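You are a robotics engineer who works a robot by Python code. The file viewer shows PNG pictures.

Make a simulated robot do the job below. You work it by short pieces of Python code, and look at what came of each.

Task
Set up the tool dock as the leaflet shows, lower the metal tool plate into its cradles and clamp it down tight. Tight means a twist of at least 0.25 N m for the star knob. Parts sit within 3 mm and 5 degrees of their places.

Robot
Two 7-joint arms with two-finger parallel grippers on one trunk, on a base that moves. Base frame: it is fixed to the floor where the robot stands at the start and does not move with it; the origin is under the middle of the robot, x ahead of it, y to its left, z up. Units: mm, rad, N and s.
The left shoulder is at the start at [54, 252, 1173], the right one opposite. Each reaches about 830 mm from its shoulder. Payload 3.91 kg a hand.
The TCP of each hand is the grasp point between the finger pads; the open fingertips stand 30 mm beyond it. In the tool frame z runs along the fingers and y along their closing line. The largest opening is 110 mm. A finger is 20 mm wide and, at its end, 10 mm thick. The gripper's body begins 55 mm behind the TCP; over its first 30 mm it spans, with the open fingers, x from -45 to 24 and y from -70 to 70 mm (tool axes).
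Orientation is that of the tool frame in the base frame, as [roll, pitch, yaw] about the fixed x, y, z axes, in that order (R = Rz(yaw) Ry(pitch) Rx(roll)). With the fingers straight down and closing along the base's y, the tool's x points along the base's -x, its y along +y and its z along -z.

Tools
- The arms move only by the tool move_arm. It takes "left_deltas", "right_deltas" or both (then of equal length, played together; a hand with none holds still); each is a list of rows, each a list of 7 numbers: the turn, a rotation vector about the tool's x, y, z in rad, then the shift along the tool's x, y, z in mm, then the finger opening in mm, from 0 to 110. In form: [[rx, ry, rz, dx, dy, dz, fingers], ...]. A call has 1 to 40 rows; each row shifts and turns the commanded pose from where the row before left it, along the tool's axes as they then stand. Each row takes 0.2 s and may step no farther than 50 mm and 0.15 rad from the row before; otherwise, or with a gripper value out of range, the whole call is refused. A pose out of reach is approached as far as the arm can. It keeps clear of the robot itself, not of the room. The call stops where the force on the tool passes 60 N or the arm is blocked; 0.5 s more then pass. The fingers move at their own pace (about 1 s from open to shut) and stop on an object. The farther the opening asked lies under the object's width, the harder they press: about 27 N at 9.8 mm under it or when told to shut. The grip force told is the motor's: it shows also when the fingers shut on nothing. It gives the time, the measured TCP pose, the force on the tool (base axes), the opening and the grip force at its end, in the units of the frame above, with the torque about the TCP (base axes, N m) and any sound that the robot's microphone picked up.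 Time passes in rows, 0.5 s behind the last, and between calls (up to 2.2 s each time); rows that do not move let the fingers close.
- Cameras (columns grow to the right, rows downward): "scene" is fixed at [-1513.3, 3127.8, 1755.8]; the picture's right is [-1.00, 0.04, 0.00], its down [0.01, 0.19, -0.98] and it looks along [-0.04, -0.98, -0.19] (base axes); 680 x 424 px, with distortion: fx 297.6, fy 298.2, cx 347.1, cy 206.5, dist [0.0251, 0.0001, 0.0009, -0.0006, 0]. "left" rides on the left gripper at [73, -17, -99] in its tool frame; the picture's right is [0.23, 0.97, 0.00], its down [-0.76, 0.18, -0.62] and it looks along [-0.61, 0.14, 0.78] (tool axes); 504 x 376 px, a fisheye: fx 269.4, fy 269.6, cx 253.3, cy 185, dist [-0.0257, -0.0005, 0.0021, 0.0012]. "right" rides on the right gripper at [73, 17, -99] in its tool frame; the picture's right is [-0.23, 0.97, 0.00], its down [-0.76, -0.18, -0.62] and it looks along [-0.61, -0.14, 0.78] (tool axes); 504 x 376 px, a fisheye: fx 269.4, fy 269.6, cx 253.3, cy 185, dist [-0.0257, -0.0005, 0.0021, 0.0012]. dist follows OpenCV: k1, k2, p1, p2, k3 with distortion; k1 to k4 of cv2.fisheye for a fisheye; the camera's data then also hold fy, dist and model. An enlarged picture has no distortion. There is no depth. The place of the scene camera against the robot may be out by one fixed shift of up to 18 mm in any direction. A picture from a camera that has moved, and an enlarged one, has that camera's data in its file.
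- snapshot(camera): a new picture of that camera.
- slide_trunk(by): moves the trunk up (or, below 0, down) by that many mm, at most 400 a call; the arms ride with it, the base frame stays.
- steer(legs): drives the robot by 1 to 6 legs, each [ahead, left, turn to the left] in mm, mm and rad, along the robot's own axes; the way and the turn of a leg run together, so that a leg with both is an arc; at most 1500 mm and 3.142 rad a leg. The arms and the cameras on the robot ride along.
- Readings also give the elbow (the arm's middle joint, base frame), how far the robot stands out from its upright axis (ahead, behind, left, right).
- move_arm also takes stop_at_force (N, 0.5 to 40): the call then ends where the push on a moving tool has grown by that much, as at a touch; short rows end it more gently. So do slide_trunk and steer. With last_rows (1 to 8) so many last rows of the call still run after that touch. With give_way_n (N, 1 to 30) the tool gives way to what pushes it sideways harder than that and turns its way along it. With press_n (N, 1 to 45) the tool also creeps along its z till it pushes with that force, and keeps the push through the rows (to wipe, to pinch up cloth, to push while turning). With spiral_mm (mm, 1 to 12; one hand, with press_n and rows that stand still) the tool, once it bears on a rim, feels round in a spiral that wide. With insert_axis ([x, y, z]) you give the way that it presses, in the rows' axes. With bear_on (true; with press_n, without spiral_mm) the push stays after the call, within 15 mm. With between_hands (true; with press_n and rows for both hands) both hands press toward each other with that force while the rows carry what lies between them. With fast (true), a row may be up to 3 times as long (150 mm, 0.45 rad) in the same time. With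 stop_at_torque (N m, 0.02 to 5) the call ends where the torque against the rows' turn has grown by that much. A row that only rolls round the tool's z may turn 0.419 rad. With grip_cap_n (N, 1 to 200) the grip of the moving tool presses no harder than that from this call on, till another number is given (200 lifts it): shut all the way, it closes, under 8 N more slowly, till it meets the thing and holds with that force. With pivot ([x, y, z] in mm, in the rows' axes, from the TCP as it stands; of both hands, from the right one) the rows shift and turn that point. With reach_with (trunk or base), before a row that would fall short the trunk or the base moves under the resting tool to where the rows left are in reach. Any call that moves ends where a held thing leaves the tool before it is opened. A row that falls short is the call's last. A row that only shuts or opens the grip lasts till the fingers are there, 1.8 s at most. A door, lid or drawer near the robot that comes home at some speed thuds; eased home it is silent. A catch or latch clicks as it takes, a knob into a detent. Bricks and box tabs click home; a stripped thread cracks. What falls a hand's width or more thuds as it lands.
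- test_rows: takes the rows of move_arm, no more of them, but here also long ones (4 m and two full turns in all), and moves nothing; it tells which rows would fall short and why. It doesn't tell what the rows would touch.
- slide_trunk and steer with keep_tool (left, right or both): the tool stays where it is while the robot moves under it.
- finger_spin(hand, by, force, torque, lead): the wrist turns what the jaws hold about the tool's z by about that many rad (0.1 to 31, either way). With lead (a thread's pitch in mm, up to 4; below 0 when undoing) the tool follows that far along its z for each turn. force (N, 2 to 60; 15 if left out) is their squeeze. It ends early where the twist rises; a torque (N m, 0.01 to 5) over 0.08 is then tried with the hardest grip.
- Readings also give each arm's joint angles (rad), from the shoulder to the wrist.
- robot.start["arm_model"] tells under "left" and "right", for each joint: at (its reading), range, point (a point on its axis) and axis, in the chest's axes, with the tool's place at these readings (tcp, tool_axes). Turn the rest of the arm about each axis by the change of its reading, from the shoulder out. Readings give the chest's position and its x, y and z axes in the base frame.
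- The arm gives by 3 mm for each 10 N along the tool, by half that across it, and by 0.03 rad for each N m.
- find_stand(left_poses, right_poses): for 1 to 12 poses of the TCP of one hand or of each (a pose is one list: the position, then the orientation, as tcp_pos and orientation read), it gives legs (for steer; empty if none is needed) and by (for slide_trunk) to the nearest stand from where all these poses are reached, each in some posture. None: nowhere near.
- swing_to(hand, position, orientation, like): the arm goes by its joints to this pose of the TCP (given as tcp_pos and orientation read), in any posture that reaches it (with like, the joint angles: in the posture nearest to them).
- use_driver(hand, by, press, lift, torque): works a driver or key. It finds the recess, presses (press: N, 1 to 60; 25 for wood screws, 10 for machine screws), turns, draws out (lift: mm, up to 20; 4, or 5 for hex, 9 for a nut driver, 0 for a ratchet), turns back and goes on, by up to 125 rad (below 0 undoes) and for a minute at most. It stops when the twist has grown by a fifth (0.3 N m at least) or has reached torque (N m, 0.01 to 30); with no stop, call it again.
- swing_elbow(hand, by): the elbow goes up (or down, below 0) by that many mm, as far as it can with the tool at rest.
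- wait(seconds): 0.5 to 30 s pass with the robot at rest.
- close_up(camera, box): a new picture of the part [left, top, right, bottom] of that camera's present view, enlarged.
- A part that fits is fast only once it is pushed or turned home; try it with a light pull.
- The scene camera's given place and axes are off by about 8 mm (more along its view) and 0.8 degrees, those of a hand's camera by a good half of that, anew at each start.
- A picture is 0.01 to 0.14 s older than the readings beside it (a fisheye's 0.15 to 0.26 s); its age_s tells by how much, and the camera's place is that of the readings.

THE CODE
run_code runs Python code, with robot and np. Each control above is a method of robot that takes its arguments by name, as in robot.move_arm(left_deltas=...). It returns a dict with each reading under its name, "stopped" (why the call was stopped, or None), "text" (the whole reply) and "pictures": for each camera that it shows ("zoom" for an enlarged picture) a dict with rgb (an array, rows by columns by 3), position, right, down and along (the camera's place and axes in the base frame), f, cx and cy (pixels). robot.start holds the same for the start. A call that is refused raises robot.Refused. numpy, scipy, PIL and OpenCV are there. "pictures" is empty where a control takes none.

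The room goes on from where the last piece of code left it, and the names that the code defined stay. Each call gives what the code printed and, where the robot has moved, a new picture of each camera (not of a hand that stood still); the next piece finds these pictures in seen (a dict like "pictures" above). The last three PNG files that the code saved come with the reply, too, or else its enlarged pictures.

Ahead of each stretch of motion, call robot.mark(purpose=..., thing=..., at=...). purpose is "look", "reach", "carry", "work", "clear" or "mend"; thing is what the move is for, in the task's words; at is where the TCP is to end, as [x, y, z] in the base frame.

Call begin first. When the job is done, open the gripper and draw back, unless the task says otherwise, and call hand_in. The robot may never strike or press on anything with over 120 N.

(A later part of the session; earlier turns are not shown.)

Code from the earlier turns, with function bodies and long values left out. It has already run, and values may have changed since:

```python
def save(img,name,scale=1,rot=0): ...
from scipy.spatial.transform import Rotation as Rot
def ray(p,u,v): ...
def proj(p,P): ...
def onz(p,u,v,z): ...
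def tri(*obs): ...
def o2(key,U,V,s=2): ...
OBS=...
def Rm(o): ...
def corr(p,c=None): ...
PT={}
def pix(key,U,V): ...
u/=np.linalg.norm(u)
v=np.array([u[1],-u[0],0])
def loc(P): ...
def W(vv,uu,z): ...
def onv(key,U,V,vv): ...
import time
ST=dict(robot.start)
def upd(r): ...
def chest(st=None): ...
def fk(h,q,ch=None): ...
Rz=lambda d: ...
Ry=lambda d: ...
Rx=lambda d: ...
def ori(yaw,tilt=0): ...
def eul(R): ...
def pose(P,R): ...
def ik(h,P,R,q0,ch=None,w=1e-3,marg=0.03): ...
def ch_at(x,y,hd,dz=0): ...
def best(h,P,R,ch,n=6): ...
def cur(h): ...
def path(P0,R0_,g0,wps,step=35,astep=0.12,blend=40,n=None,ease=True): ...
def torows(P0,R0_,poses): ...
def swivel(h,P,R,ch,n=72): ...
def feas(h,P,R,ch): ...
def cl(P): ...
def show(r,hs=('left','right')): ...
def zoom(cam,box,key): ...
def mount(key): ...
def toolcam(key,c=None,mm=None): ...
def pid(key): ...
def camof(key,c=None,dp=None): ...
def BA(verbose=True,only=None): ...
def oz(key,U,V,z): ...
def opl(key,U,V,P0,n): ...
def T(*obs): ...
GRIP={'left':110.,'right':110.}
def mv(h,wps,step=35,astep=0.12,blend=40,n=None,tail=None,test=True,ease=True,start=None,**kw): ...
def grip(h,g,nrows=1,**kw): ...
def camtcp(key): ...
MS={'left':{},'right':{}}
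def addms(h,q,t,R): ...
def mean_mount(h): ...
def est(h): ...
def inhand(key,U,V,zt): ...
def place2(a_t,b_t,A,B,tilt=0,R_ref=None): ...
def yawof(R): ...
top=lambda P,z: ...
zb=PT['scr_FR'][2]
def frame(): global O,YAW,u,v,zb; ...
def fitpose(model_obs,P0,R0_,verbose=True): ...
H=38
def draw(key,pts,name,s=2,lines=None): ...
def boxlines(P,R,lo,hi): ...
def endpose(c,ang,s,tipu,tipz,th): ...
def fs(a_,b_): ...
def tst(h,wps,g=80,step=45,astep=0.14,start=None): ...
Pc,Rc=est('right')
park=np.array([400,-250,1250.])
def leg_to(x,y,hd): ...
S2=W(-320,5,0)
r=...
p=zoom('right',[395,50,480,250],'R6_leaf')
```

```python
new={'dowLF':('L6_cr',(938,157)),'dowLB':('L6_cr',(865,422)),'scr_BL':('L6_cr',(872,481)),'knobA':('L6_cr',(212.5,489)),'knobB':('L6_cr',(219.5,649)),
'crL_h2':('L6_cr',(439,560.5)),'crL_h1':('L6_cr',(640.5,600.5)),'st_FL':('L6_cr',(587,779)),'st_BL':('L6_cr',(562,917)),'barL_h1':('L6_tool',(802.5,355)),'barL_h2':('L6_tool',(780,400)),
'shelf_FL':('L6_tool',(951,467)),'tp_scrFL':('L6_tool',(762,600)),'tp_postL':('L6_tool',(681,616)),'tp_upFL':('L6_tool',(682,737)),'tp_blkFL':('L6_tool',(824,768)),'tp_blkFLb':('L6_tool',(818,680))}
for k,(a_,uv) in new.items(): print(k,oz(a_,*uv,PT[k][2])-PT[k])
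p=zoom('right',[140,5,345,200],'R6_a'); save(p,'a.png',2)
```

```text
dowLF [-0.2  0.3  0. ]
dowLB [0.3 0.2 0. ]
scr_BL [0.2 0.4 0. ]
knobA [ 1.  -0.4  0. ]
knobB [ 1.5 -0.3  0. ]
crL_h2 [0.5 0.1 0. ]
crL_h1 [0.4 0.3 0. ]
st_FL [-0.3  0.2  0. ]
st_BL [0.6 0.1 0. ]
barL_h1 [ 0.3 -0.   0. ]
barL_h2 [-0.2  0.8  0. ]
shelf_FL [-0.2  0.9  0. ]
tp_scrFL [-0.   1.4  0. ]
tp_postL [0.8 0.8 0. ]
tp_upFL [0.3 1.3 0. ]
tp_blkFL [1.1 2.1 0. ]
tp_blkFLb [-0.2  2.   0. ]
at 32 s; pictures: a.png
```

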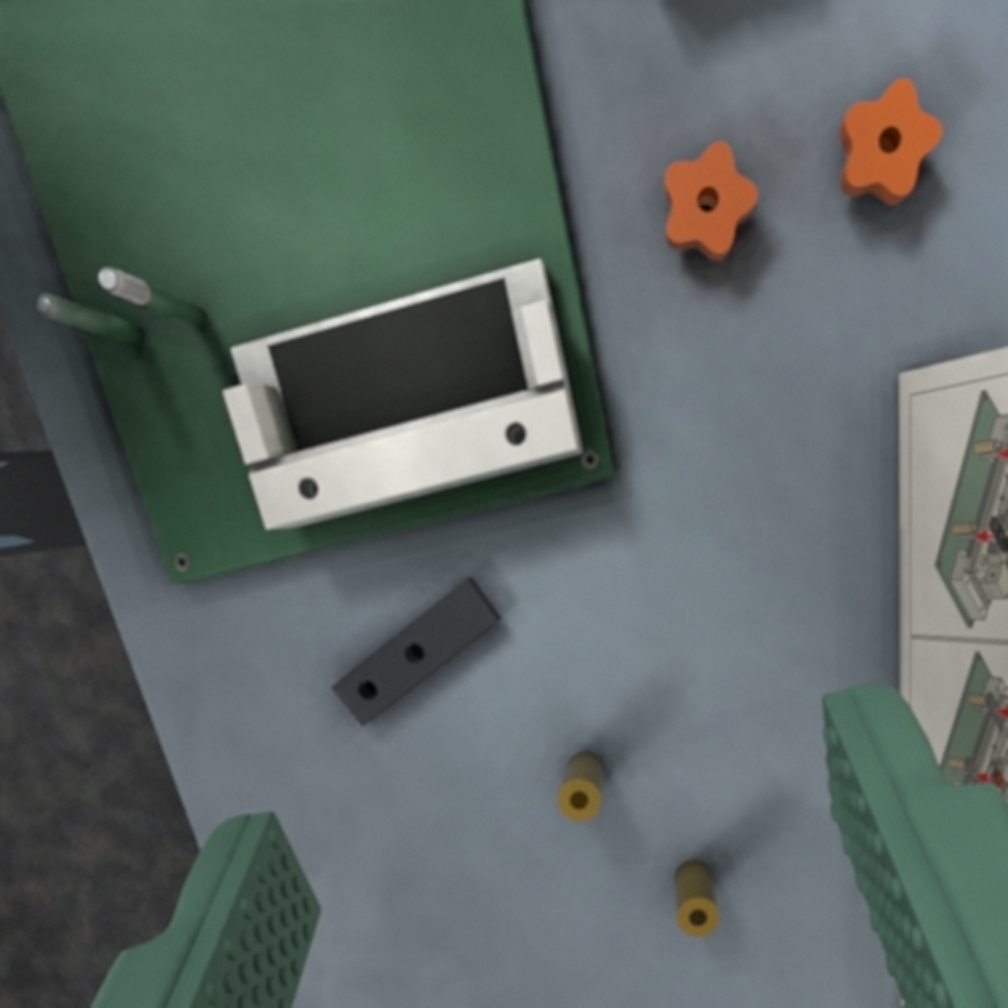

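```python
for k,(a_,uv) in new.items(): OBS[k][a_]=uv
for k,uv in {'knobA':(707.5,199),'knobB':(889.5,139.5),'scr_FR':(181,562),'scr_BR':(589.5,459.5),'studR':(107,278),'barR_h1':(367.5,690),'barR_h2':(415,652.5),'spA':(579,800),'spB':(697.5,917)}.items(): OBS[k]['R6_a']=uv
t0=time.time();print(BA(only=['crL','knob','shelf','tp','barL','dowL','stud','pin']),time.time()-t0); frame()
for k in('shelf_FL','crL_h1','crL_h2','knobA','knobB','barL_h1','barL_h2','tp_scrFL','tp_blkFL','tp_upFL'): print(k,loc(PT[k]))
zs=PT['shelf_FL'][2]; ztab=zb-10
print('shelf edge',loc(oz('L6_tool',190,320,zs)),loc(oz('L6_tool',600,397,zs)),'bottom',loc(opl('L6_tool',948,450,PT['shelf_FL'],v)))
print('plate back edge',loc(oz('L6_cr',884,504,zb)),loc(oz('L6_cr',400,381,zb)))
print('cradle inner edge',loc(oz('L6_cr',392,669,ztab+14)),loc(oz('L6_cr',668,718,ztab+14)),'outer',loc(oz('L6_cr',387,524,ztab+38.3)),loc(oz('L6_cr',695,583,ztab+38.3)))
```

```text
left [-0.52, 0.08, 0.02] [-1.2  4.5  2.7]
right [-0.17, -0.21, 0.2] [ 2.1 -7.1 -3. ]
scene [-0.13, 0.72, -0.51] [ -0.5  -1.8 -10.8]
left [ 277.1   79.1 1493.9] [-0.03, -0.03, 0.01] [-0.1 -0.1  0.2]
left [ 277.3   79.4 1493.7] [-0.02, -0.01, 0.02] [ 0.  -0.   0.1]
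left [ 536.9  202.7 1495.2] [0.04, 0.03, -0.05] [-0.1 -0.2 -0.2]
right [ 233.6 -183.4 1468.4] [-0.1, 0.08, -0.02] [-0.2 -0.1 -0.2]
right [ 525.4 -201.  1007.5] [0.02, -0.01, -0.01] [0.1 0.6 0.2]
right [ 526.5 -200.4 1111. ] [0.03, -0.05, 0.08] [ 0.6  0.  -0.5]
right [ 632.3  -70.7 1064.6] [0.01, 0.06, -0.04] [-0.7  0.5 -0. ]
right [ 634.5  -44.8 1004. ] [-0.02, -0.01, 0.0] [ 0.1 -0.3  0. ]
right [ 641.7  -98.  1366.2] [-0.1, -0.04, -0.01] [ 0.2 -0.3  0.4]
fingers [[0.5, 0.7], [-0.2, 0.5], [0.5, 0.2], [-0.1, 0.1], [0.9, -0.7], [1.3, -0.6], [-0.8, -0.0], [-0.3, 0.4]]
pinR [458.6  45.5 943.1] sd [0.4 0.4 0.7] {'L0_base': 0.4, 'R0_base': 0.2, 'S0_base': 1.1, 'L3': 0.3}
studR [488.1  41.9 951.2] sd [0.4 0.3 0.7] {'L0_base': 0.1, 'R0_base': 0.2, 'S0_base': 0.4, 'L3': 0.3, 'R6_a': 0.1}
pinL [478.4 220.3 943.1] sd [0.6 0.5 0.7] {'L0_base': 0.2, 'R0_base': 0.1, 'S0_base': 0.3, 'R3_left': 0.0}
studL [508.3 216.8 951.4] sd [0.6 0.5 0.7] {'L0_base': 0.3, 'R0_base': 0.2, 'S0_base': 0.4, 'R3_left': 0.1}
dowLF [554.  291.3 894.9] sd [0.6 0.6 0.7] {'L0_base': 0.1, 'R0_base': 0.2, 'S0_base': 0.2, 'R3_left': 0.0, 'L6_cr': 0.3}
dowLB [643.8 281.2 894.9] sd [0.7 0.6 0.7] {'L0_base': 0.1, 'R0_base': 0.1, 'S0_base': 0.4, 'L6_cr': 0.1}
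knobB [773.8  -1.3 883.7] sd [0.5 0.5 0.9] {'L0_base': 0.2, 'R0_base': 0.4, 'S0_base': 0.2, 'L6_cr': 0.4, 'R6_a': 0.1}
crL_h1 [725.5 194.1 897.6] sd [0.7 0.5 0.7] {'L0_base': 0.5, 'R0_base': 0.1, 'S0_base': 1.0, 'L0_parts2': 0.3, 'L6_cr': 0.0}
knobA [703.7   4.2 883.7] sd [0.5 0.4 0.9] {'L0_base': 0.3, 'S0_base': 0.5, 'L6_cr': 0.2, 'R6_a': 0.1}
crL_h2 [718.5 104.2 897.7] sd [0.6 0.5 0.7] {'L0_base': 0.3, 'L0_parts2': 0.3, 'L6_cr': 0.0}
barL_h1 [904.8 281.2 868.6] sd [1.  0.8 1.1] {'L0_parts2': 0.3, 'S0_left': 0.4, 'L6_tool': 0.3}
barL_h2 [933.6 272.9 868.9] sd [1.  0.8 1.1] {'L0_parts2': 0.3, 'S0_left': 0.2, 'L6_tool': 0.2}
shelf_FL [ 798.4  305.6 1116.8] sd [0.8 0.7 0.8] {'R0_tool': 0.3, 'S0_tool': 1.6, 'L6_tool': 0.1}
tp_scrFL [ 829.2  244.6 1157.8] sd [0.8 0.6 0.8] {'R0_tool': 0.1, 'S0_tool': 0.7, 'L6_tool': 0.1}
tp_postL [ 825.5  218.6 1172.8] sd [0.8 0.6 0.8] {'R0_tool': 0.3, 'S0_tool': 0.3, 'L6_tool': 0.2}
tp_upFL [ 834.8  220.8 1215.9] sd [0.8 0.6 0.7] {'R0_tool': 0.1, 'S0_tool': 0.5, 'L6_tool': 0.0}
tp_blkFL [ 842.1  263.7 1216.6] sd [0.9 0.7 0.8] {'R0_tool': 0.1, 'S0_tool': 1.0, 'L6_tool': 0.3}
tp_blkFLb [ 841.6  263.5 1180.1] sd [0.8 0.7 0.8] {'R0_tool': 0.4, 'S0_tool': 0.4, 'L6_tool': 0.4}
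tp_hose [ 841.2  183.4 1236.2] sd [0.9 0.7 0.8] {'R0_tool': 0.1, 'S0_tool': 0.7}
57.281948809368686 4.458127021789551
O [579.6 120.1 869.4] yaw -6.547086354397714
shelf_FL [196.2 209.3 247.5]
crL_h1 [136.5  90.1  28.2]
crL_h2 [139.8   0.1  28.3]
knobA [ 136.5 -101.    14.4]
knobB [206.7 -98.4  14.3]
barL_h1 [304.6 197.1  -0.7]
barL_h2 [334.2 192.2  -0.5]
tp_scrFL [233.8 152.1 288.4]
tp_blkFL [244.4 172.5 347.3]
tp_upFL [242.  129.1 346.5]
shelf edge [196.3 -38.9 247.5] [195.4  89.6 247.5] bottom [196.2 209.5 237.2]
plate back edge [ 79.  189.6   0. ] [ 79.3 -26.9   0. ]
cradle inner edge [202.5 -20.3   4. ] [196.2 114.9   4. ] outer [129.8 -23.4  28.3] [123.6 112.4  28.3]
at 32 s; pictures: none, as the robot has not moved
```

```python
yB=YAW+92.3
RB=Rot.from_rotvec(-np.radians(2)*u).as_matrix()@ori(yB); print(RB[:,2]@v)
Pc,Rc=est('left')
robot.mark(purpose='reach',thing='left cradle',at=W(147,46,891).tolist())
r=mv('left',[(W(95,50,1080),Rot.from_rotvec(-np.radians(2)*u).as_matrix()@ori(yB-15),110),(W(125,46,945),RB,110)],step=40,blend=60)
Pc,Rc=est('left'); print(loc(Pc))
P_,R_,pts,axs=fk('left',ST['left_joint angles']); print(loc(P_),'wrist',loc(pts[5]),'axis6',axs[5]@v*100,axs[5]@u*100,axs[5][2]*100,'elbow',loc(pts[3]))
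```

```text
0.03489949670250097
t=36.2 stopped=None
 left tcp [706.4, 152.7, 943.5] rpy0 [-1.9, 0.2, 85.6] F [0.8, 0.2, -0.6] T [-0.04, 0.0, 0.02] gap 110.0 grip 0.0
   q [2.354, 0.26, -2.124, 1.817, -1.325, 1.059, -0.134] elbow [650.8, 420.8, 1274.8]
 left joints allow a turn about the tool's z of: [2.793, -3.491]
 robot x, y, heading: [255.2, 157.5, -0.115]
 chest position: [288.5, 152.7, 1177.2]
 chest axes: [[0.9116, -0.1047, -0.3976], [0.1141, 0.9935, 0.0001], [0.395, -0.0454, 0.9176]]
 stops so far: 1
[121.5  48.6  74.9]
[122.3  48.9  74.2] wrist [116.2  49.2 264.2] axis6 98.48266025859816 17.093046321274247 3.0927144335185064 elbow [ 36.6 312.  405.2]
at 36 s; pictures: scene, left
```

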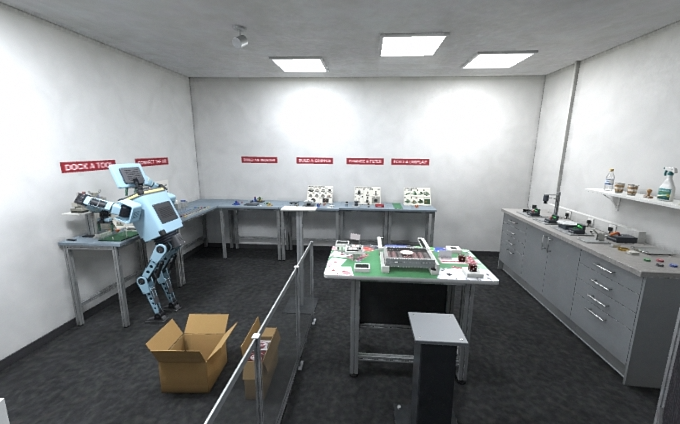

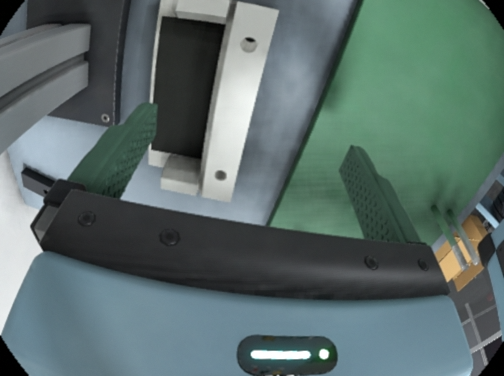

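```python
p=zoom('scene',[62,185,118,240],'S7'); save(p,'a.png',2)
p=zoom('left',[120,0,370,230],'L7_cr'); save(p,'b.png',2)
```

```text
at 36 s; pictures: a.png, b.png
```

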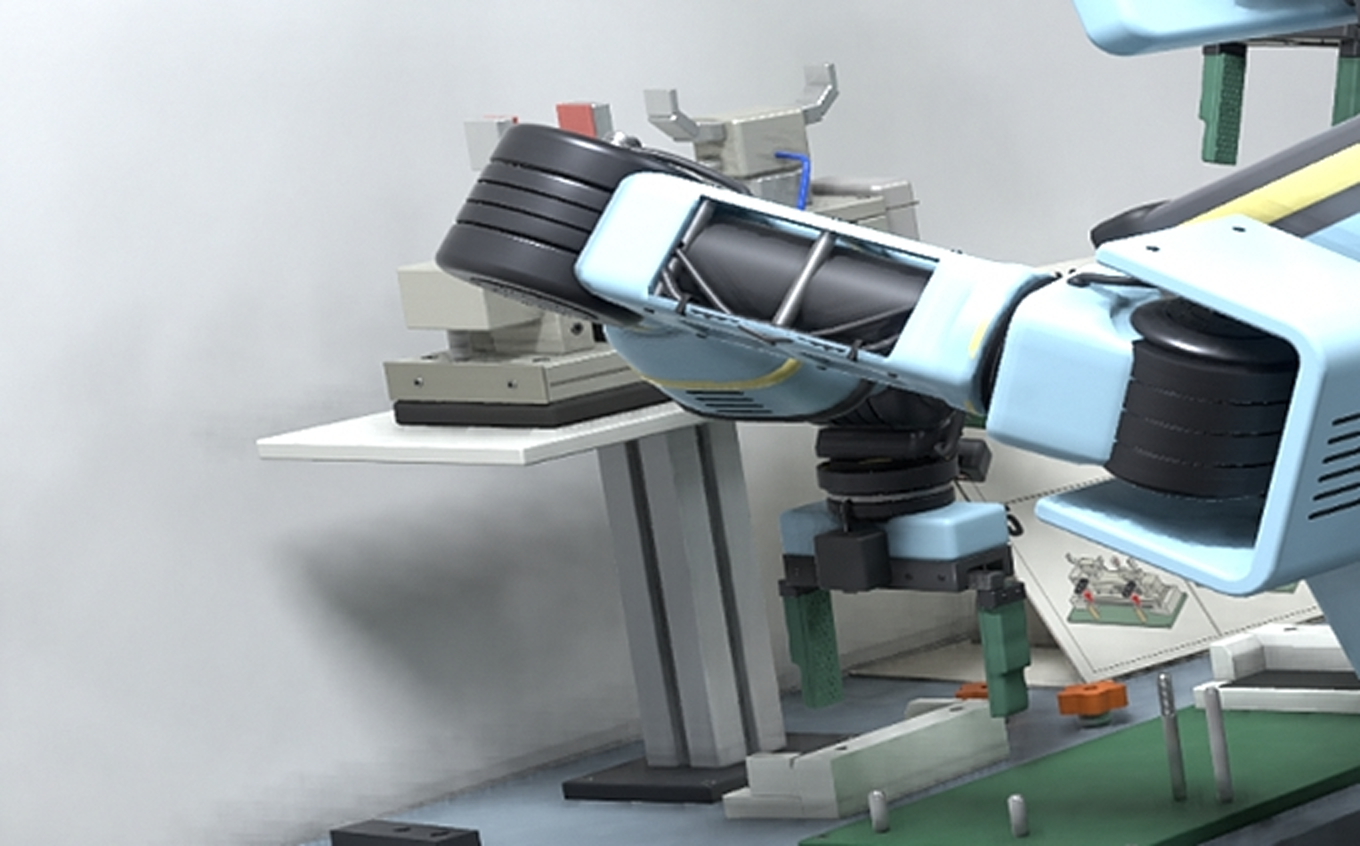

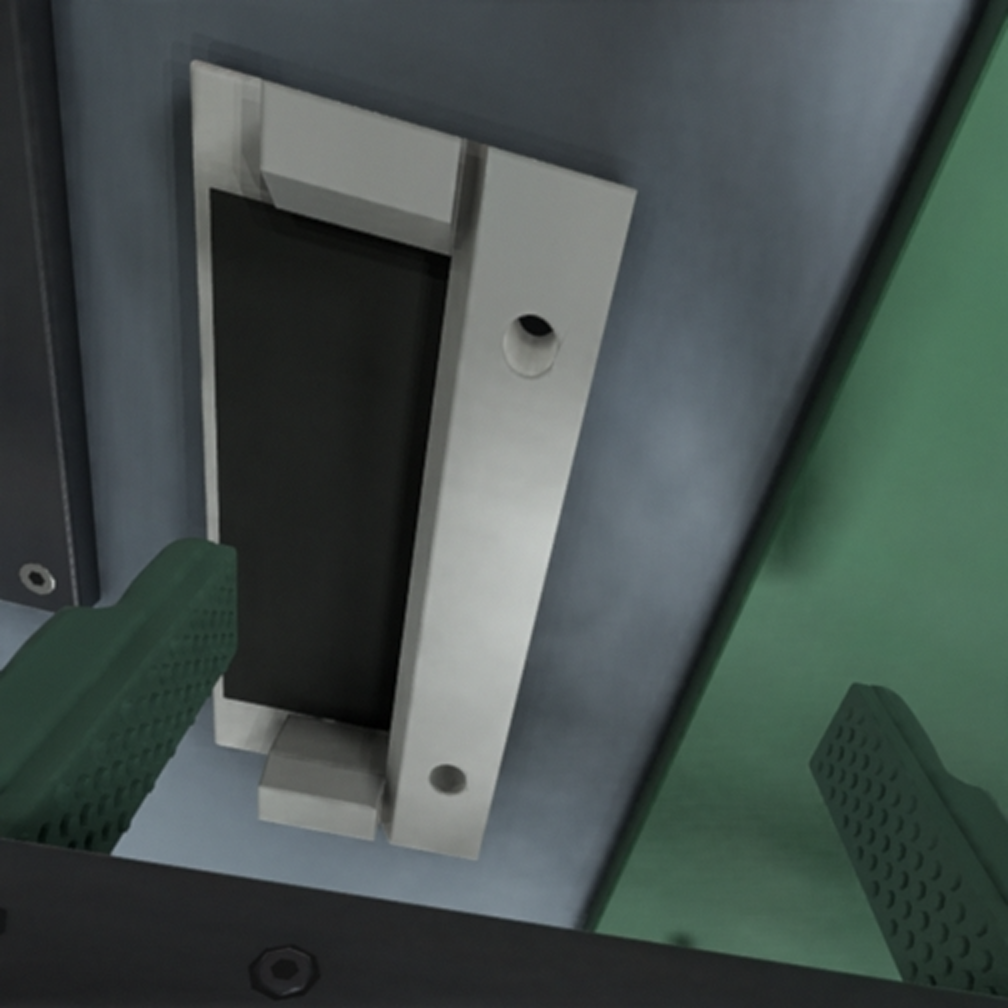

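```python
OBS['crL_h2']['L7_cr']=(530.5,345);OBS['crL_h1']['L7_cr']=(447.5,778.5);OBS['st_FL']['L7_cr']=(37,579)
print(BA(only=['crL','shelf','dowL'])); frame(); ztab=zb-10
e1,e2=loc(oz('L7_cr',191,62,ztab+14)),loc(oz('L7_cr',214,745,ztab+14));o1,o2_=loc(oz('L7_cr',637,191,ztab+38.3)),loc(oz('L7_cr',479,859,ztab+38.3))
print(e1,e2,o1,o2_,'plate edge',loc(oz('L7_cr',1000,10,zb)),loc(oz('L7_cr',598,925,zb)))
vin=(e1[0]+e2[0])/2; print(vin)
robot.mark(purpose='reach',thing='left cradle',at=W(147,45.5,891).tolist())
r=mv('left',[(W(135,45.5,915),RB,110),(W(vin+3.2-55-1,45.5,907),RB,110)],step=14,blend=12)
Pc,Rc=est('left'); print(loc(Pc),'far tip',loc(Pc+Rc@[0,-55,30]),'near tip outer',loc(Pc+Rc@[0,65,30]))
P_,R_,pts,axs=fk('left',ST['left_joint angles']); print('wrist',loc(Pc-190*Rc[:,2]),'axis6',axs[5]@v*100,axs[5]@u*100,'elbow',loc(pts[3]))
```

```text
left [-0.55, 0.17, -0.04] [-1.4  3.7  1.7]
right [-0.14, -0.14, 0.11] [ 1.8 -7.1 -2.8]
scene [-0.13, 0.63, -0.49] [ 6.8 -0.7 -9.9]
left [ 277.1   79.1 1493.9] [-0.04, -0.02, 0.03] [ 0.  -0.   0.2]
left [ 277.3   79.4 1493.7] [-0.02, -0.02, 0.02] [ 0.  -0.   0.1]
left [ 536.9  202.7 1495.2] [0.07, 0.02, -0.03] [ 0.  -0.  -0.4]
left [ 714.6   79.1 1043.4] [-0.02, -0.01, -0.04] [ 0.1 -0.5  0.2]
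right [ 233.6 -183.4 1468.4] [-0.09, 0.07, -0.02] [-0.4 -0.2 -0. ]
right [ 525.4 -201.  1007.5] [0.03, -0.01, -0.01] [0.2 0.7 0.2]
right [ 526.5 -200.4 1111. ] [0.04, -0.07, 0.08] [ 0.8  0.  -0.6]
right [ 632.3  -70.7 1064.6] [0.02, 0.06, -0.04] [-1.   0.6 -0.1]
right [ 634.5  -44.8 1004. ] [-0.01, 0.0, -0.0] [-0.1 -0.1  0. ]
right [ 641.7  -98.  1366.2] [-0.08, -0.03, -0.01] [ 0.1 -0.3  0.5]
fingers [[0.7, 0.5], [-0.0, 0.3], [0.4, 0.1], [-0.2, 0.0], [1.4, -1.0], [1.6, -0.8], [-0.2, 0.2], [0.2, 0.6]]
dowLF [553.  292.1 894.5] sd [0.5 0.5 0.7] {'L0_base': 0.1, 'R0_base': 0.2, 'S0_base': 0.2, 'R3_left': 0.0, 'L6_cr': 0.3}
dowLB [643.  282.1 894.5] sd [0.5 0.5 0.7] {'L0_base': 0.1, 'R0_base': 0.1, 'S0_base': 0.4, 'L6_cr': 0.1}
crL_h1 [724.8 194.9 897.1] sd [0.5 0.4 0.7] {'L0_base': 0.3, 'R0_base': 0.1, 'S0_base': 1.0, 'L0_parts2': 0.4, 'L6_cr': 0.1, 'L7_cr': 0.2}
crL_h2 [718.3 105.3 897.2] sd [0.4 0.4 0.7] {'L0_base': 0.4, 'L0_parts2': 0.2, 'L6_cr': 0.3, 'L7_cr': 0.2}
shelf_FL [ 797.7  306.7 1116.6] sd [0.7 0.6 0.8] {'R0_tool': 0.3, 'S0_tool': 1.5, 'L6_tool': 0.1}
62.73364888758373
O [579.  120.7 868.9] yaw -6.438139142669395
[202.3 -19.4   4. ] [197.  115.1   4. ] [130.2 -22.7  28.3] [124.2 112.1  28.3] plate edge [ 81.7 -58.6   0. ] [ 78.9 154.6   0. ]
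199.60741323420734
t=37.8 stopped=None
 left tcp [732.7, 146.7, 907.2] rpy0 [-2.3, 0.1, 85.6] F [-0.1, 0.3, 0.5] T [-0.01, -0.03, -0.02] gap 110.0 grip 0.0
   q [2.279, 0.213, -2.164, 1.7, -1.354, 1.018, -0.185] elbow [661.6, 407.0, 1249.4]
 left joints allow a turn about the tool's z of: [2.793, -3.316]
 robot x, y, heading: [255.2, 157.5, -0.115]
 chest position: [288.7, 150.7, 1177.3]
 chest axes: [[0.9106, -0.1046, -0.3998], [0.1141, 0.9935, 0.0], [0.3972, -0.0456, 0.9166]]
 stops so far: 1
[148.6  44.1  38.7] far tip [204.8  46.   11. ] near tip outer [84.9 41.8  6. ]
wrist [140.8  44.5 228.5] axis6 97.51162030359536 21.835605238655738 elbow [ 48.  294.6 381.1]
at 38 s; pictures: scene, left
```

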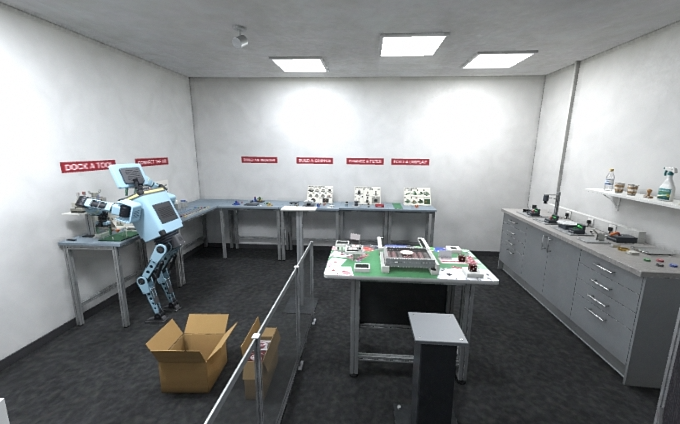

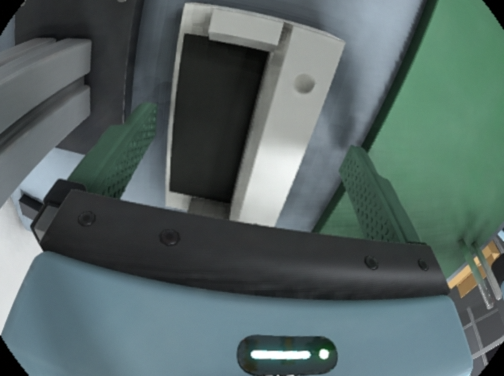

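```python
yB=YAW+92.4
RB1=Rot.from_rotvec(-np.radians(1)*u).as_matrix()@ori(yB); RB0=ori(yB)
r=mv('left',[(W(148.3,45.7,ztab+33.3),RB1,110)],step=6,stop_at_force=8)
if not r['stopped']:
    r=mv('left',[(W(146,45.7,ztab+32.5),RB0,78)],n=3,ease=False,tail=[0])
Pc,Rc=est('left'); print(loc(Pc))
p=zoom('left',[130,0,380,250],'L8_cr'); save(p,'b.png',2)
```

```text
t=39.2 stopped=None
 left tcp [732.5, 148.4, 892.0] rpy0 [-1.2, -0.3, 85.9] F [0.0, -1.1, 0.1] T [0.02, 0.01, 0.0] gap 109.9 grip 0.0
   q [2.243, 0.206, -2.175, 1.672, -1.356, 1.014, -0.197] elbow [661.3, 407.5, 1237.8]
 left joints allow a turn about the tool's z of: [2.793, -3.316]
 robot x, y, heading: [255.2, 157.5, -0.115]
 chest position: [288.6, 150.7, 1177.3]
 chest axes: [[0.9106, -0.1046, -0.3997], [0.1141, 0.9935, 0.0], [0.3971, -0.0456, 0.9166]]
 stops so far: 1
t=40.8 stopped=None
 left tcp [729.9, 150.7, 892.6] rpy0 [0.1, -0.3, 86.4] F [-1.5, 0.4, 0.7] T [-0.02, -0.11, -0.03] gap 72.6 grip 27.3
   q [2.238, 0.209, -2.168, 1.667, -1.337, 1.026, -0.208] elbow [657.9, 404.8, 1235.8]
 left joints allow a turn about the tool's z of: [2.793, -3.491]
 robot x, y, heading: [255.2, 157.5, -0.115]
 chest position: [288.6, 150.7, 1177.3]
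 chest axes: [[0.9106, -0.1046, -0.3998], [0.1141, 0.9935, 0.0], [0.3972, -0.0456, 0.9166]]
 stops so far: 1
[147.5  45.6  23.5]
at 41 s; pictures: scene, left, b.png
```

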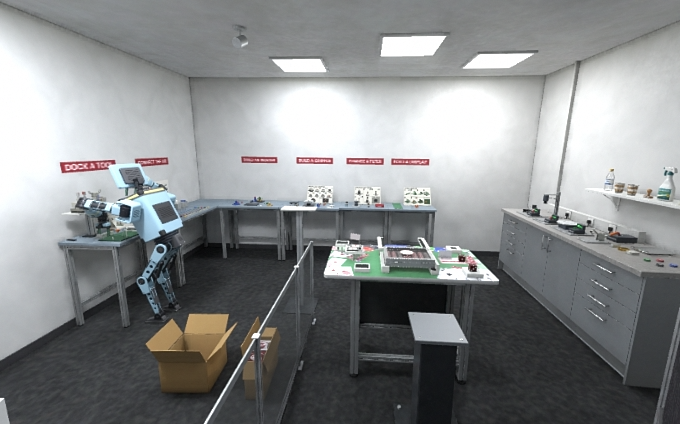

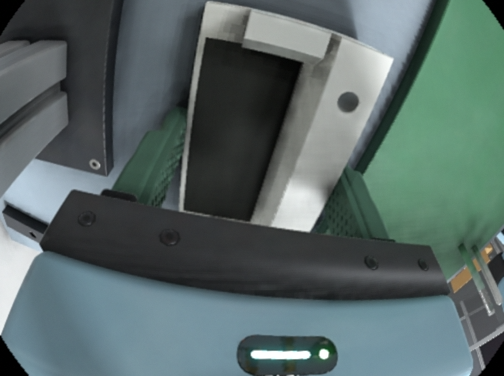

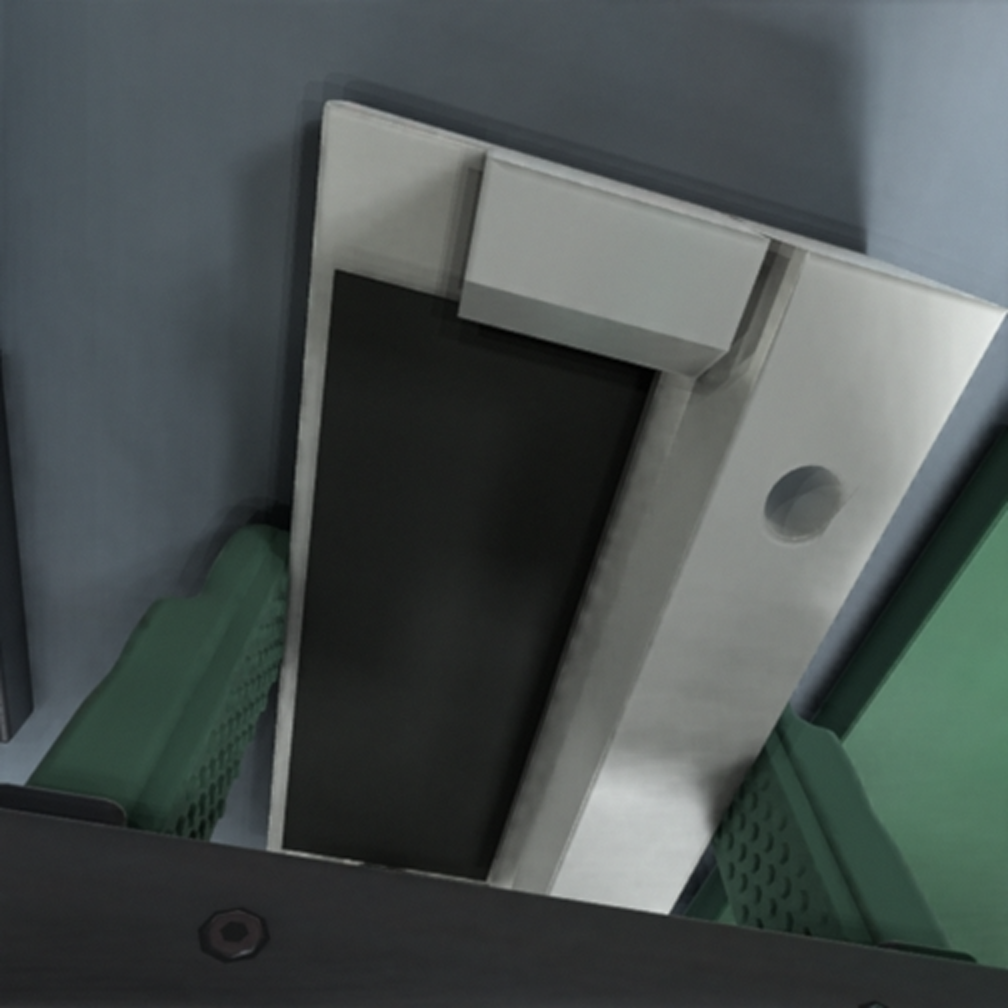

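```python
def crfit(key,obs,h):
    Pc,Rc=est(h)
    # cradle x = tool x or -x ; y toward opening
    P0=Pc+Rc@np.array([0,25.5*sgn[h],33.]); R0_=Rc@np.diag([sgn[h],-sgn[h],-1.])
    P,R=fitpose([(key,uv,m) for uv,m in obs],P0,R0_)
    C=camof(key); t,A=mean_mount(h); 
    # express in the tool frame belonging to this picture (pose noise removed)
    Ct=toolcam(key); Aw=np.array([C['right'],C['down'],C['along']]).T; At=np.array([Ct['right'],Ct['down'],Ct['along']]).T
    Rt=At@Aw.T; return Ct['position']+Rt@(P-C['position']),Rt@R,P,R
sgn={'left':1,'right':1}
obsB=[((805,504),(45,0,H)),((1006,311),(67.5,-11,H)),((326,106),(67.5,62,14)),((335,269),(51.5,58.3,14)),((283,849),(-51.5,58.3,14)),((805,253),(67.5,12,H)),((487,156),(67.5,42.3,H))]
pin_,Rin,Pw,Rw=crfit('L8_cr',obsB,'left'); print(pin_,Rot.from_matrix(Rin@np.diag([1,-1,-1.])).as_euler('xyz',degrees=True),loc(Pw))
```

```text
res [0.2 0.4 0.8 0.7 0.1 0.8 0.4]
[ 0.2 25.6 30. ] [-1.1 -0.   0.1] [121.9  44.3  -6.5]
at 41 s; pictures: none, as the robot has not moved
```

```python
for uv,m in obsB: print(m,loc(oz('L8_cr',*uv,ztab+m[2])),inhand('L8_cr',*uv,33.5-m[2]))
p=zoom('left',[70,135,125,190],'L8_scr'); save(p,'a.png',2)
print(mean_mount('left')[0],[x[0] for x in MS['left'].values()])
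print(mean_mount('right')[0],[x[0] for x in MS['right'].values()])
```

```text
(45, 0, 38) [122.8   0.1  28. ] [44.3 26.9 -4.5]
(67.5, -11, 38) [113.1 -23.8  28. ] [67.7 37.8 -4.5]
(67.5, 62, 14) [187.1 -19.8   4. ] [ 67.4 -36.4  19.5]
(51.5, 58.3, 14) [183.6  -4.3   4. ] [ 51.7 -33.7  19.5]
(-51.5, 58.3, 14) [178.2 101.1   4. ] [-53.6 -33.3  19.5]
(67.5, 12, 38) [135.7 -22.6  28. ] [67.6 15.1 -4.5]
(67.5, 42.3, 38) [168.3 -21.3  28. ] [ 67.8 -17.6  -4.5]
[ 74.7 -17.2 -98.2] [array([ 75.6, -17.9, -98. ]), array([ 75.6, -17.9, -98. ]), array([ 75.6, -17.6, -98. ]), array([ 74.6, -17.3, -98.1]), array([ 73. , -17.1, -99.2]), array([ 73.3, -15.9, -99. ]), array([ 74.4, -16.3, -97.3]), array([ 75.8, -17.6, -98.2])]
[  73.    17.6 -101.1] [array([  72.3,   16.3, -100.8]), array([  71.4,   15.7, -100.7]), array([  70.7,   18.7, -100.3]), array([  75. ,   19.7, -100.5]), array([  74.1,   17.9, -101. ]), array([  73.1,   17.4, -101.2]), array([  72.5,   18. , -101.7]), array([  73.9,   17.7, -102.1]), array([  73.9,   19.2, -101.2]), array([  73.2,   15.3, -101.4])]
at 41 s; pictures: a.png
```

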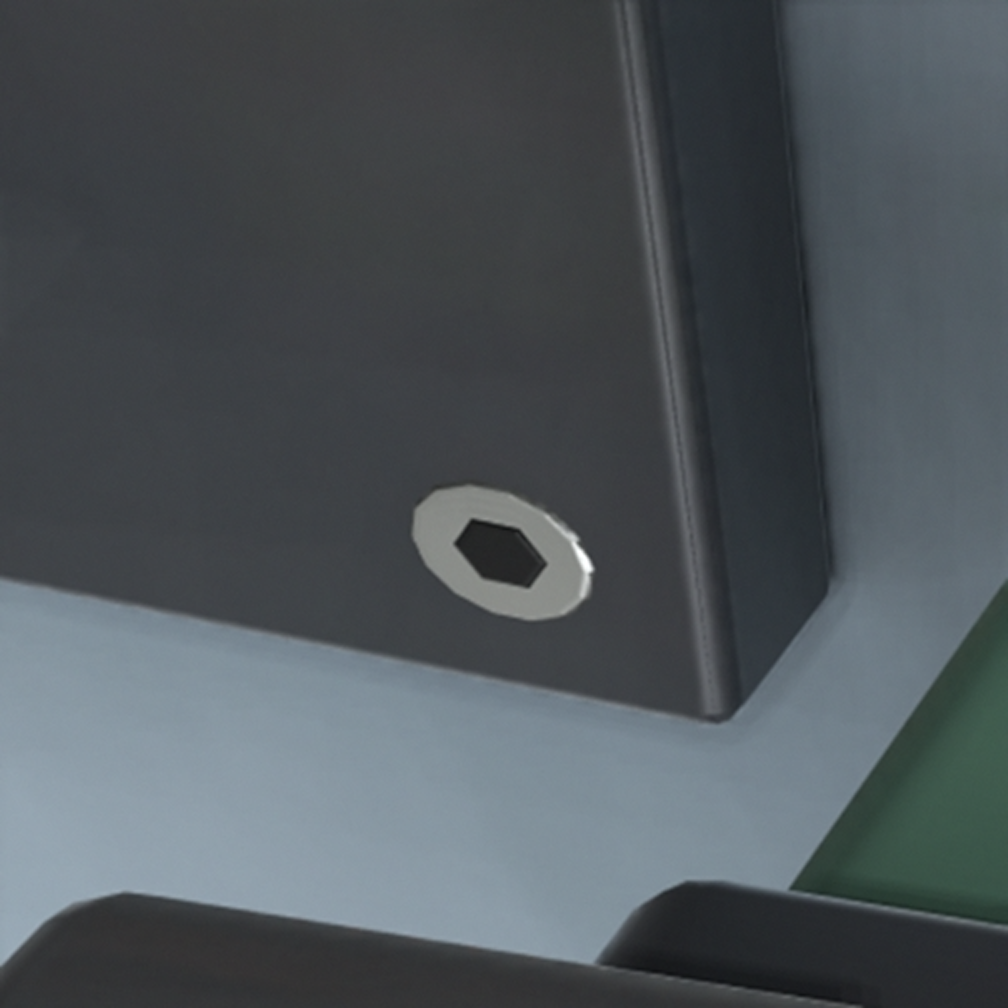

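```python
OBS['st_FL']['L8_scr']=(502,553); print(oz('L8_scr',502,553,PT['st_FL'][2])-PT['st_FL'])
hN=np.array([44.6,26.3,32.5]);hF=np.array([-45.4,26.3,32.5])
Pt,Rt=place2(hN,hF,top(PT['dowLF'],zb),top(PT['dowLB'],zb)); print(loc(Pt),yawof(Rt))
Pc,Rc=est('left')
robot.mark(purpose='carry',thing='left cradle',at=Pt.tolist())
r=mv('left',[(W(136,46,ztab+58),Rc),(W(85,80,zb+82),ori(yB-25)),(W(20,135,zb+82),ori(YAW+5)),(Pt+[0,0,50],Rt),(Pt+[0,0,33],Rt)],step=25,astep=0.12,blend=25)
Pc,Rc=est('left'); print(loc(Pc),loc(Pt))
p=zoom('left',[175,0,445,270],'L9_cr'); save(p,'a.png',2)
p=zoom('scene',[92,224,122,244],'S9'); save(p,'b.png',2)
```

```text
[2.7 1.4 0. ]
[ -0.1 141.2  32.5] -6.301273751049365
t=44.9 stopped=None
 left tcp [593.7, 260.7, 934.1] rpy0 [-0.3, 0.3, -6.4] F [-0.3, 0.3, -3.4] T [-0.01, 0.03, 0.02] gap 72.6 grip 27.1
   q [2.365, 0.59, -2.169, 2.363, -1.59, 1.08, -1.461] elbow [626.6, 532.0, 1271.7]
 left joints allow a turn about the tool's z of: [1.396, -4.363]
 robot x, y, heading: [255.2, 157.5, -0.115]
 chest position: [287.2, 151.2, 1181.1]
 chest axes: [[0.9142, -0.1051, -0.3913], [0.1141, 0.9935, -0.0001], [0.3888, -0.0446, 0.9203]]
 stops so far: 1
[  1.4 139.1  65.3] [ -0.1 141.2  32.5]
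at 45 s; pictures: scene, left, a.png, b.png
```

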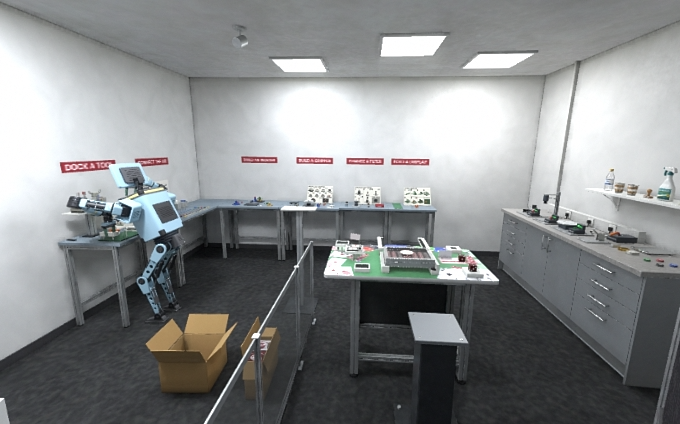

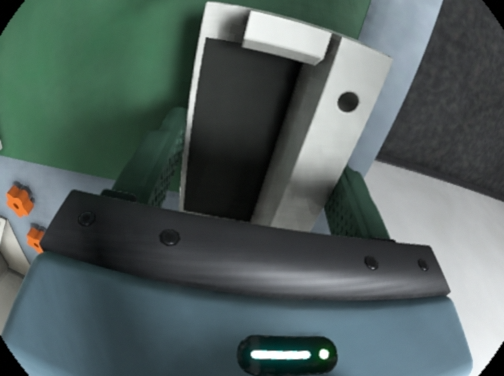

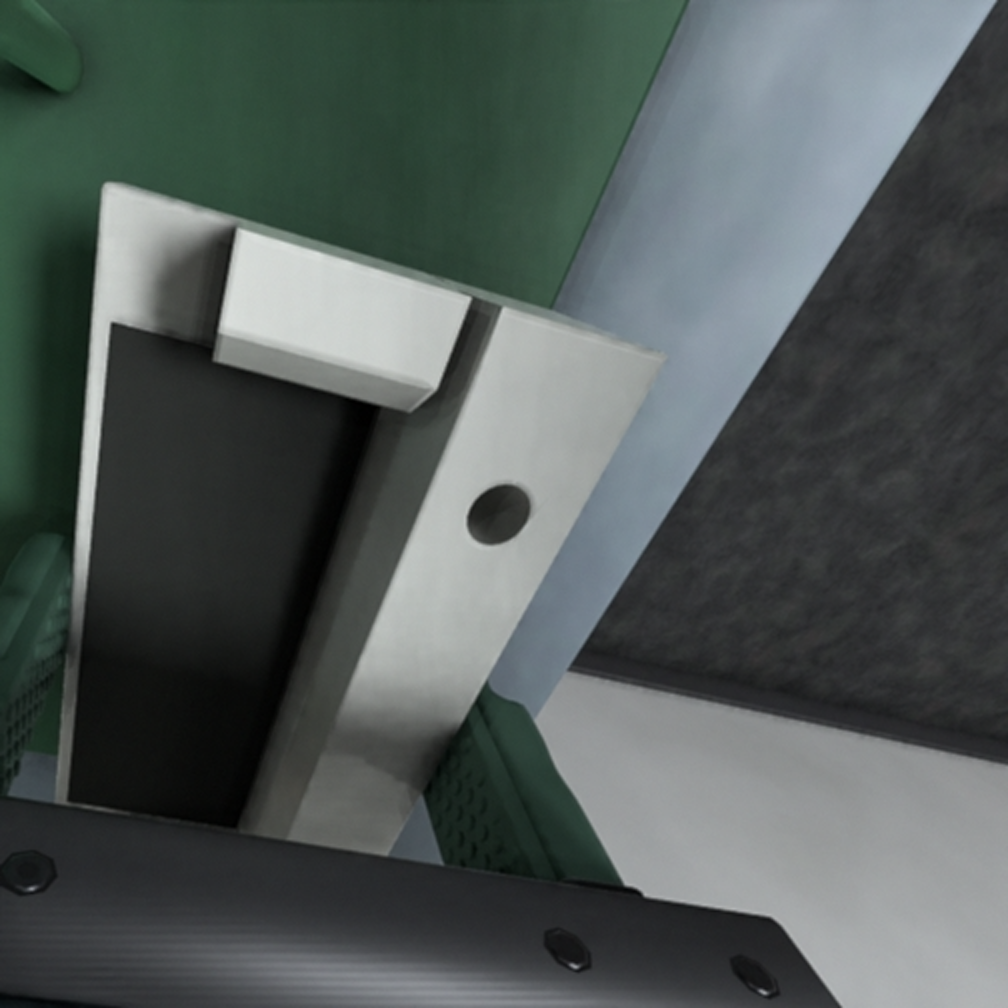

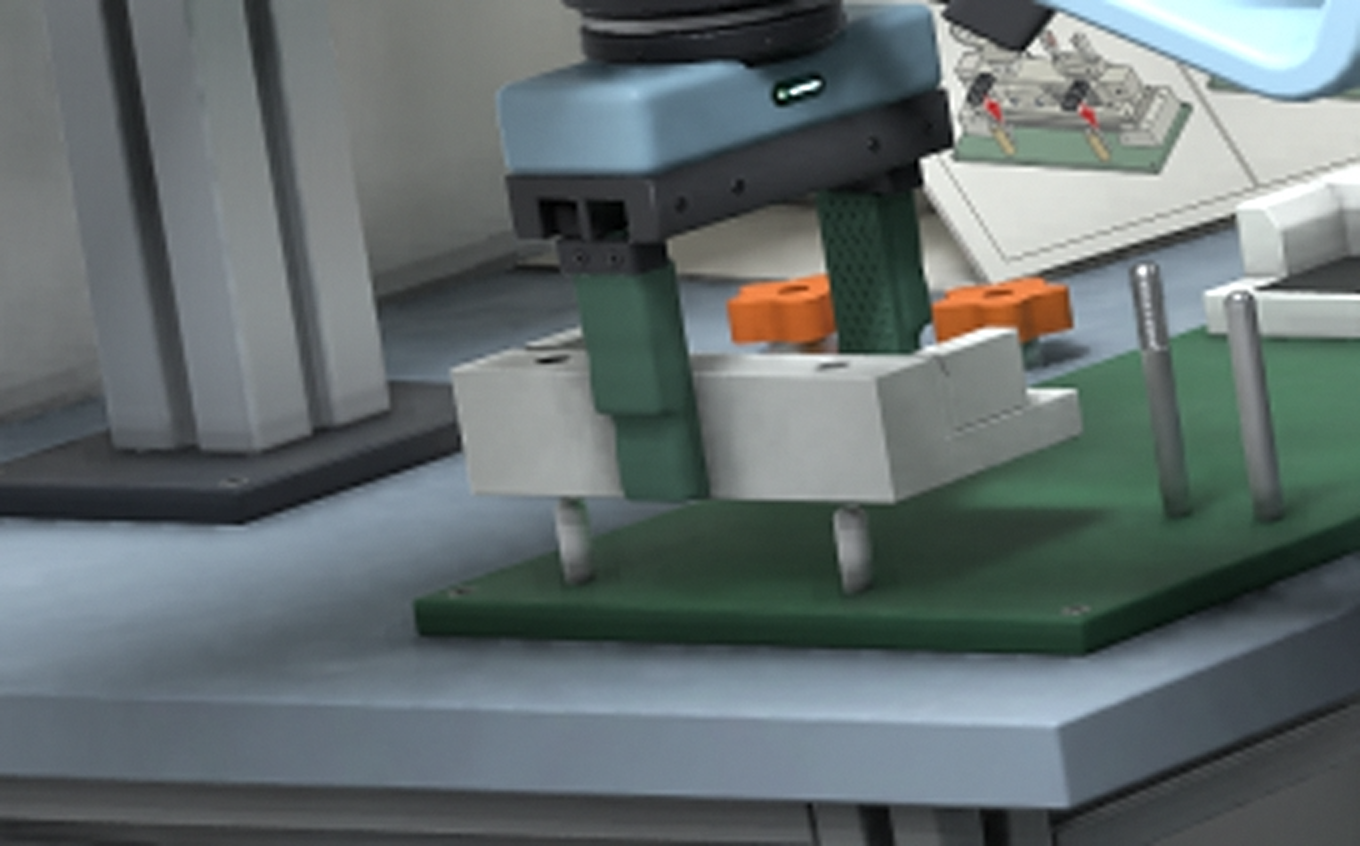

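```python
p=zoom('left',[0,130,70,260],'L9_k'); save(p,'a.png',2)
print('plate left edge',loc(oz('L9_cr',686,3,zb)),loc(oz('L9_cr',553,305,zb)),' ref',loc(oz('L6_cr',884,504,zb)),loc(oz('L6_cr',1005,95,zb)),loc(oz('L0_base',949,486,zb)))
print('table left edge',loc(oz('L9_cr',994,3,ztab)),loc(oz('L9_cr',570,668,ztab)),' ref',loc(oz('L6_cr',1005,520,ztab)),loc(oz('L6_cr',842,990,ztab)))
print('hole',loc(oz('L9_cr',499,514,Pc[2]-32.5+38.3)))
# scene: sideways offsets of the cradle's corners and of the dowels
for n,uv,X in [('FL top',(877,378),Pc+Rc@[67.5,37.2,32.5-38.3]),('FL bot',(894,502),Pc+Rc@[67.5,37.2,32.5]),('BL top',(452,370),Pc+Rc@[-67.5,37.2,32.5-38.3]),('BL bot',(471,492),Pc+Rc@[-67.5,37.2,32.5]),('hN',(831,366),Pc+Rc@[44.6,26.3,-5.8]),('hF',(551,359),Pc+Rc@[-45.4,26.3,-5.8]),('scrFL',(1074,610),PT['scr_FL']),('scrBL',(457,593),PT['scr_BL']),('dowLF',(848,508),PT['dowLF']),('studL',(1143,264),PT['studL'])]:
    C=camof('S9'); print(n,(pix('S9',*uv)-proj(C,X))*((X-C['position'])@C['along'])/C['f'])
```

```text
plate left edge [-111.4  188.1    0. ] [-67.2 188.3   0. ]  ref [ 79.1 189.8   0. ] [-68.9 189.9   0. ] [-135.4  188.4    0. ]
table left edge [-126.7  245.9  -10. ] [ 18.1 246.7 -10. ]  ref [ 75.  248.3 -10. ] [339.5 249.9 -10. ]
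hole [-43.1 164.9  71.1]
FL top [1.7 1.1]
FL bot [1.2 2.1]
BL top [0.3 1.7]
BL bot [0.  2.2]
hN [0.5 1. ]
hF [0.2 0.9]
scrFL [-0.9 -0.1]
scrBL [-2.2  0.6]
dowLF [-0.9 -0.1]
studL [-0.8 -0.1]
at 45 s; pictures: a.png
```

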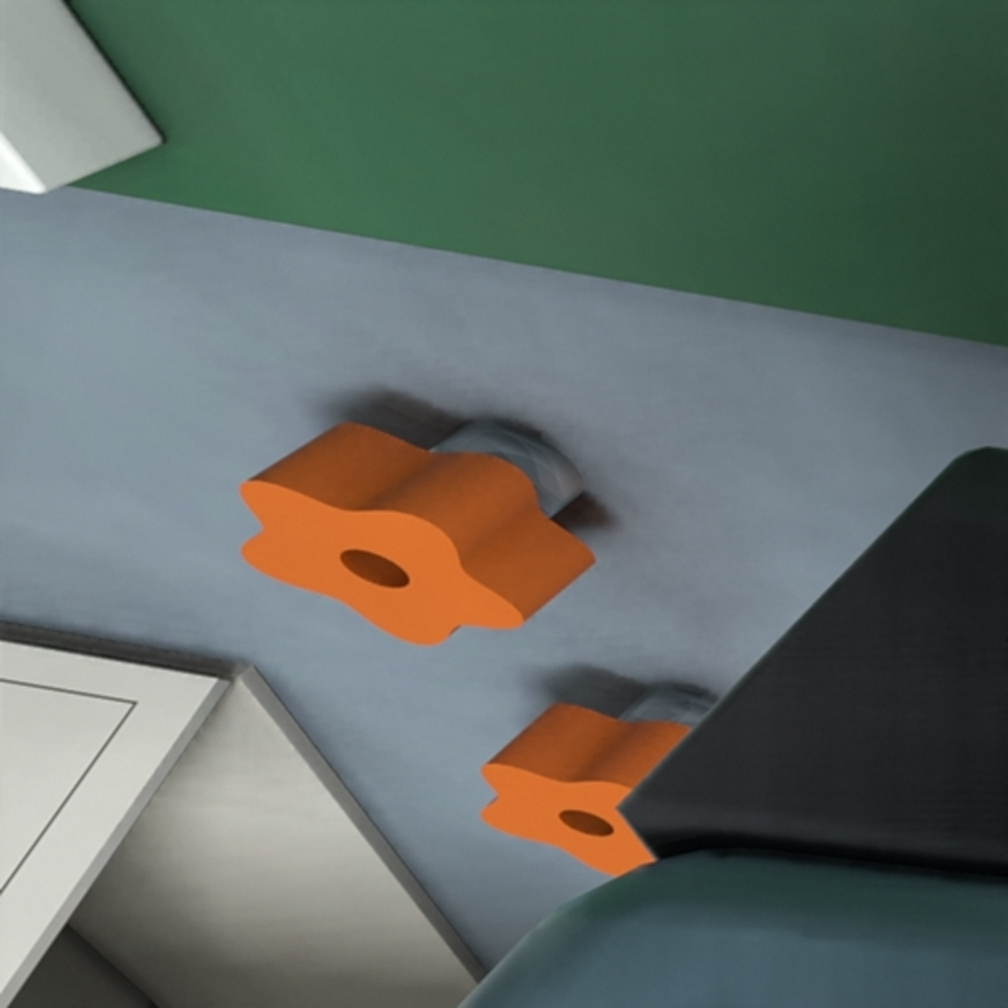

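```python
OBS['knobA']['L9_k']=(375,568.5);OBS['knobB']['L9_k']=(586,822.5)
print(BA(only=['knob','dowL','st_'])); frame(); ztab=zb-10
print('plate left edge',loc(oz('L9_cr',686,3,zb)),loc(oz('L9_cr',553,305,zb)),' ref',loc(oz('L6_cr',884,504,zb)),loc(oz('L6_cr',1005,95,zb)),loc(oz('L0_base',949,486,zb)))
print('plate back edge',loc(oz('L9_k',300,228,zb)),loc(oz('L9_k',1000,345,zb)),loc(oz('L9_cr',25,752,zb)),' ref',loc(oz('L6_cr',884,504,zb)),loc(oz('L6_cr',400,381,zb)))
Pc,Rc=est('left');print('hole',loc(oz('L9_cr',499,514,Pc[2]-32.5+37.5)),loc(PT['dowLF']),loc(Pc), inhand('L9_cr',499,514,-5))
```

```text
left [-0.62, 0.12, 0.01] [-1.1  3.2  1.7]
right [-0.17, -0.17, 0.15] [ 2.  -7.1 -3.2]
scene [-0.13, 0.67, -0.41] [ 3.5  1.8 -9.9]
left [ 277.1   79.1 1493.9] [-0.05, -0.03, 0.05] [ 0.1 -0.   0.2]
left [ 277.3   79.4 1493.7] [-0.02, -0.04, 0.02] [ 0.1 -0.   0.1]
left [ 520.7  249.9 1032.9] [0.04, 0.05, -0.02] [-0.2  0.  -0.3]
left [ 536.9  202.7 1495.2] [0.06, 0.0, -0.03] [ 0.1 -0.2 -0.1]
left [ 714.6   79.1 1043.4] [-0.0, -0.07, -0.05] [ 0.6 -0.5  0.7]
left [742.9  73.5 990.4] [-0.02, 0.05, 0.03] [-0.7 -0.  -0.4]
right [ 233.6 -183.4 1468.4] [-0.09, 0.05, -0.02] [-0.3 -0.1 -0.2]
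right [ 525.4 -201.  1007.5] [0.02, -0.01, -0.01] [0.2 0.6 0.2]
right [ 526.5 -200.4 1111. ] [0.03, -0.07, 0.07] [ 0.7  0.  -0.6]
right [ 632.3  -70.7 1064.6] [0.02, 0.06, -0.05] [-0.9  0.7 -0.1]
right [ 634.5  -44.8 1004. ] [-0.01, -0.0, 0.0] [ 0.  -0.1  0. ]
right [ 641.7  -98.  1366.2] [-0.07, -0.05, -0.0] [ 0.2 -0.3  0.5]
fingers [[0.7, 0.7], [-0.1, 0.5], [0.5, 0.1], [-0.2, 0.0], [1.5, -0.8], [1.8, -0.6], [-0.2, 0.2], [0.3, 0.6]]
dowLF [553.6 291.9 895. ] sd [0.4 0.5 0.6] {'L0_base': 0.1, 'R0_base': 0.2, 'S0_base': 0.2, 'R3_left': 0.0, 'L6_cr': 0.2}
dowLB [643.6 281.9 895. ] sd [0.5 0.5 0.7] {'L0_base': 0.1, 'R0_base': 0.2, 'S0_base': 0.5, 'L6_cr': 0.1}
knobB [773.7  -0.8 884.2] sd [0.4 0.4 0.7] {'L0_base': 0.2, 'R0_base': 0.6, 'S0_base': 0.2, 'L6_cr': 0.5, 'R6_a': 0.1, 'L9_k': 0.1}
knobA [703.8   4.8 884.2] sd [0.4 0.4 0.7] {'L0_base': 0.2, 'S0_base': 0.7, 'L6_cr': 0.1, 'R6_a': 0.2, 'L9_k': 0.2}
st_FL [826.1 174.5 870. ] sd [0.5 0.5 0.8] {'L0_parts2': 0.4, 'S0_left': 0.6, 'L6_cr': 0.3, 'L7_cr': 0.2, 'L8_scr': 0.2}
st_BL [908.6 165.2 869.9] sd [0.7 0.6 0.8] {'L0_parts2': 0.2, 'S0_left': 0.7, 'L6_cr': 0.2}
69.28607086600266
O [579.5 120.5 869.4] yaw -6.49620067156165
plate left edge [-112.3  188.     0. ] [-68.5 188.2   0. ]  ref [ 79.2 189.8   0. ] [-68.7 189.8   0. ] [-135.3  188.2    0. ]
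plate back edge [ 80.9 -96.8   0. ] [80.3 -5.   0. ] [80.9 84.8  0. ]  ref [ 79.2 189.8   0. ] [ 79.4 -26.9   0. ]
hole [-44.3 165.3  69.8] [-45.1 167.3  25.6] [  0.8 139.2  64.8] [44.7 26.2 -5. ]
at 45 s; pictures: none, as the robot has not moved
```

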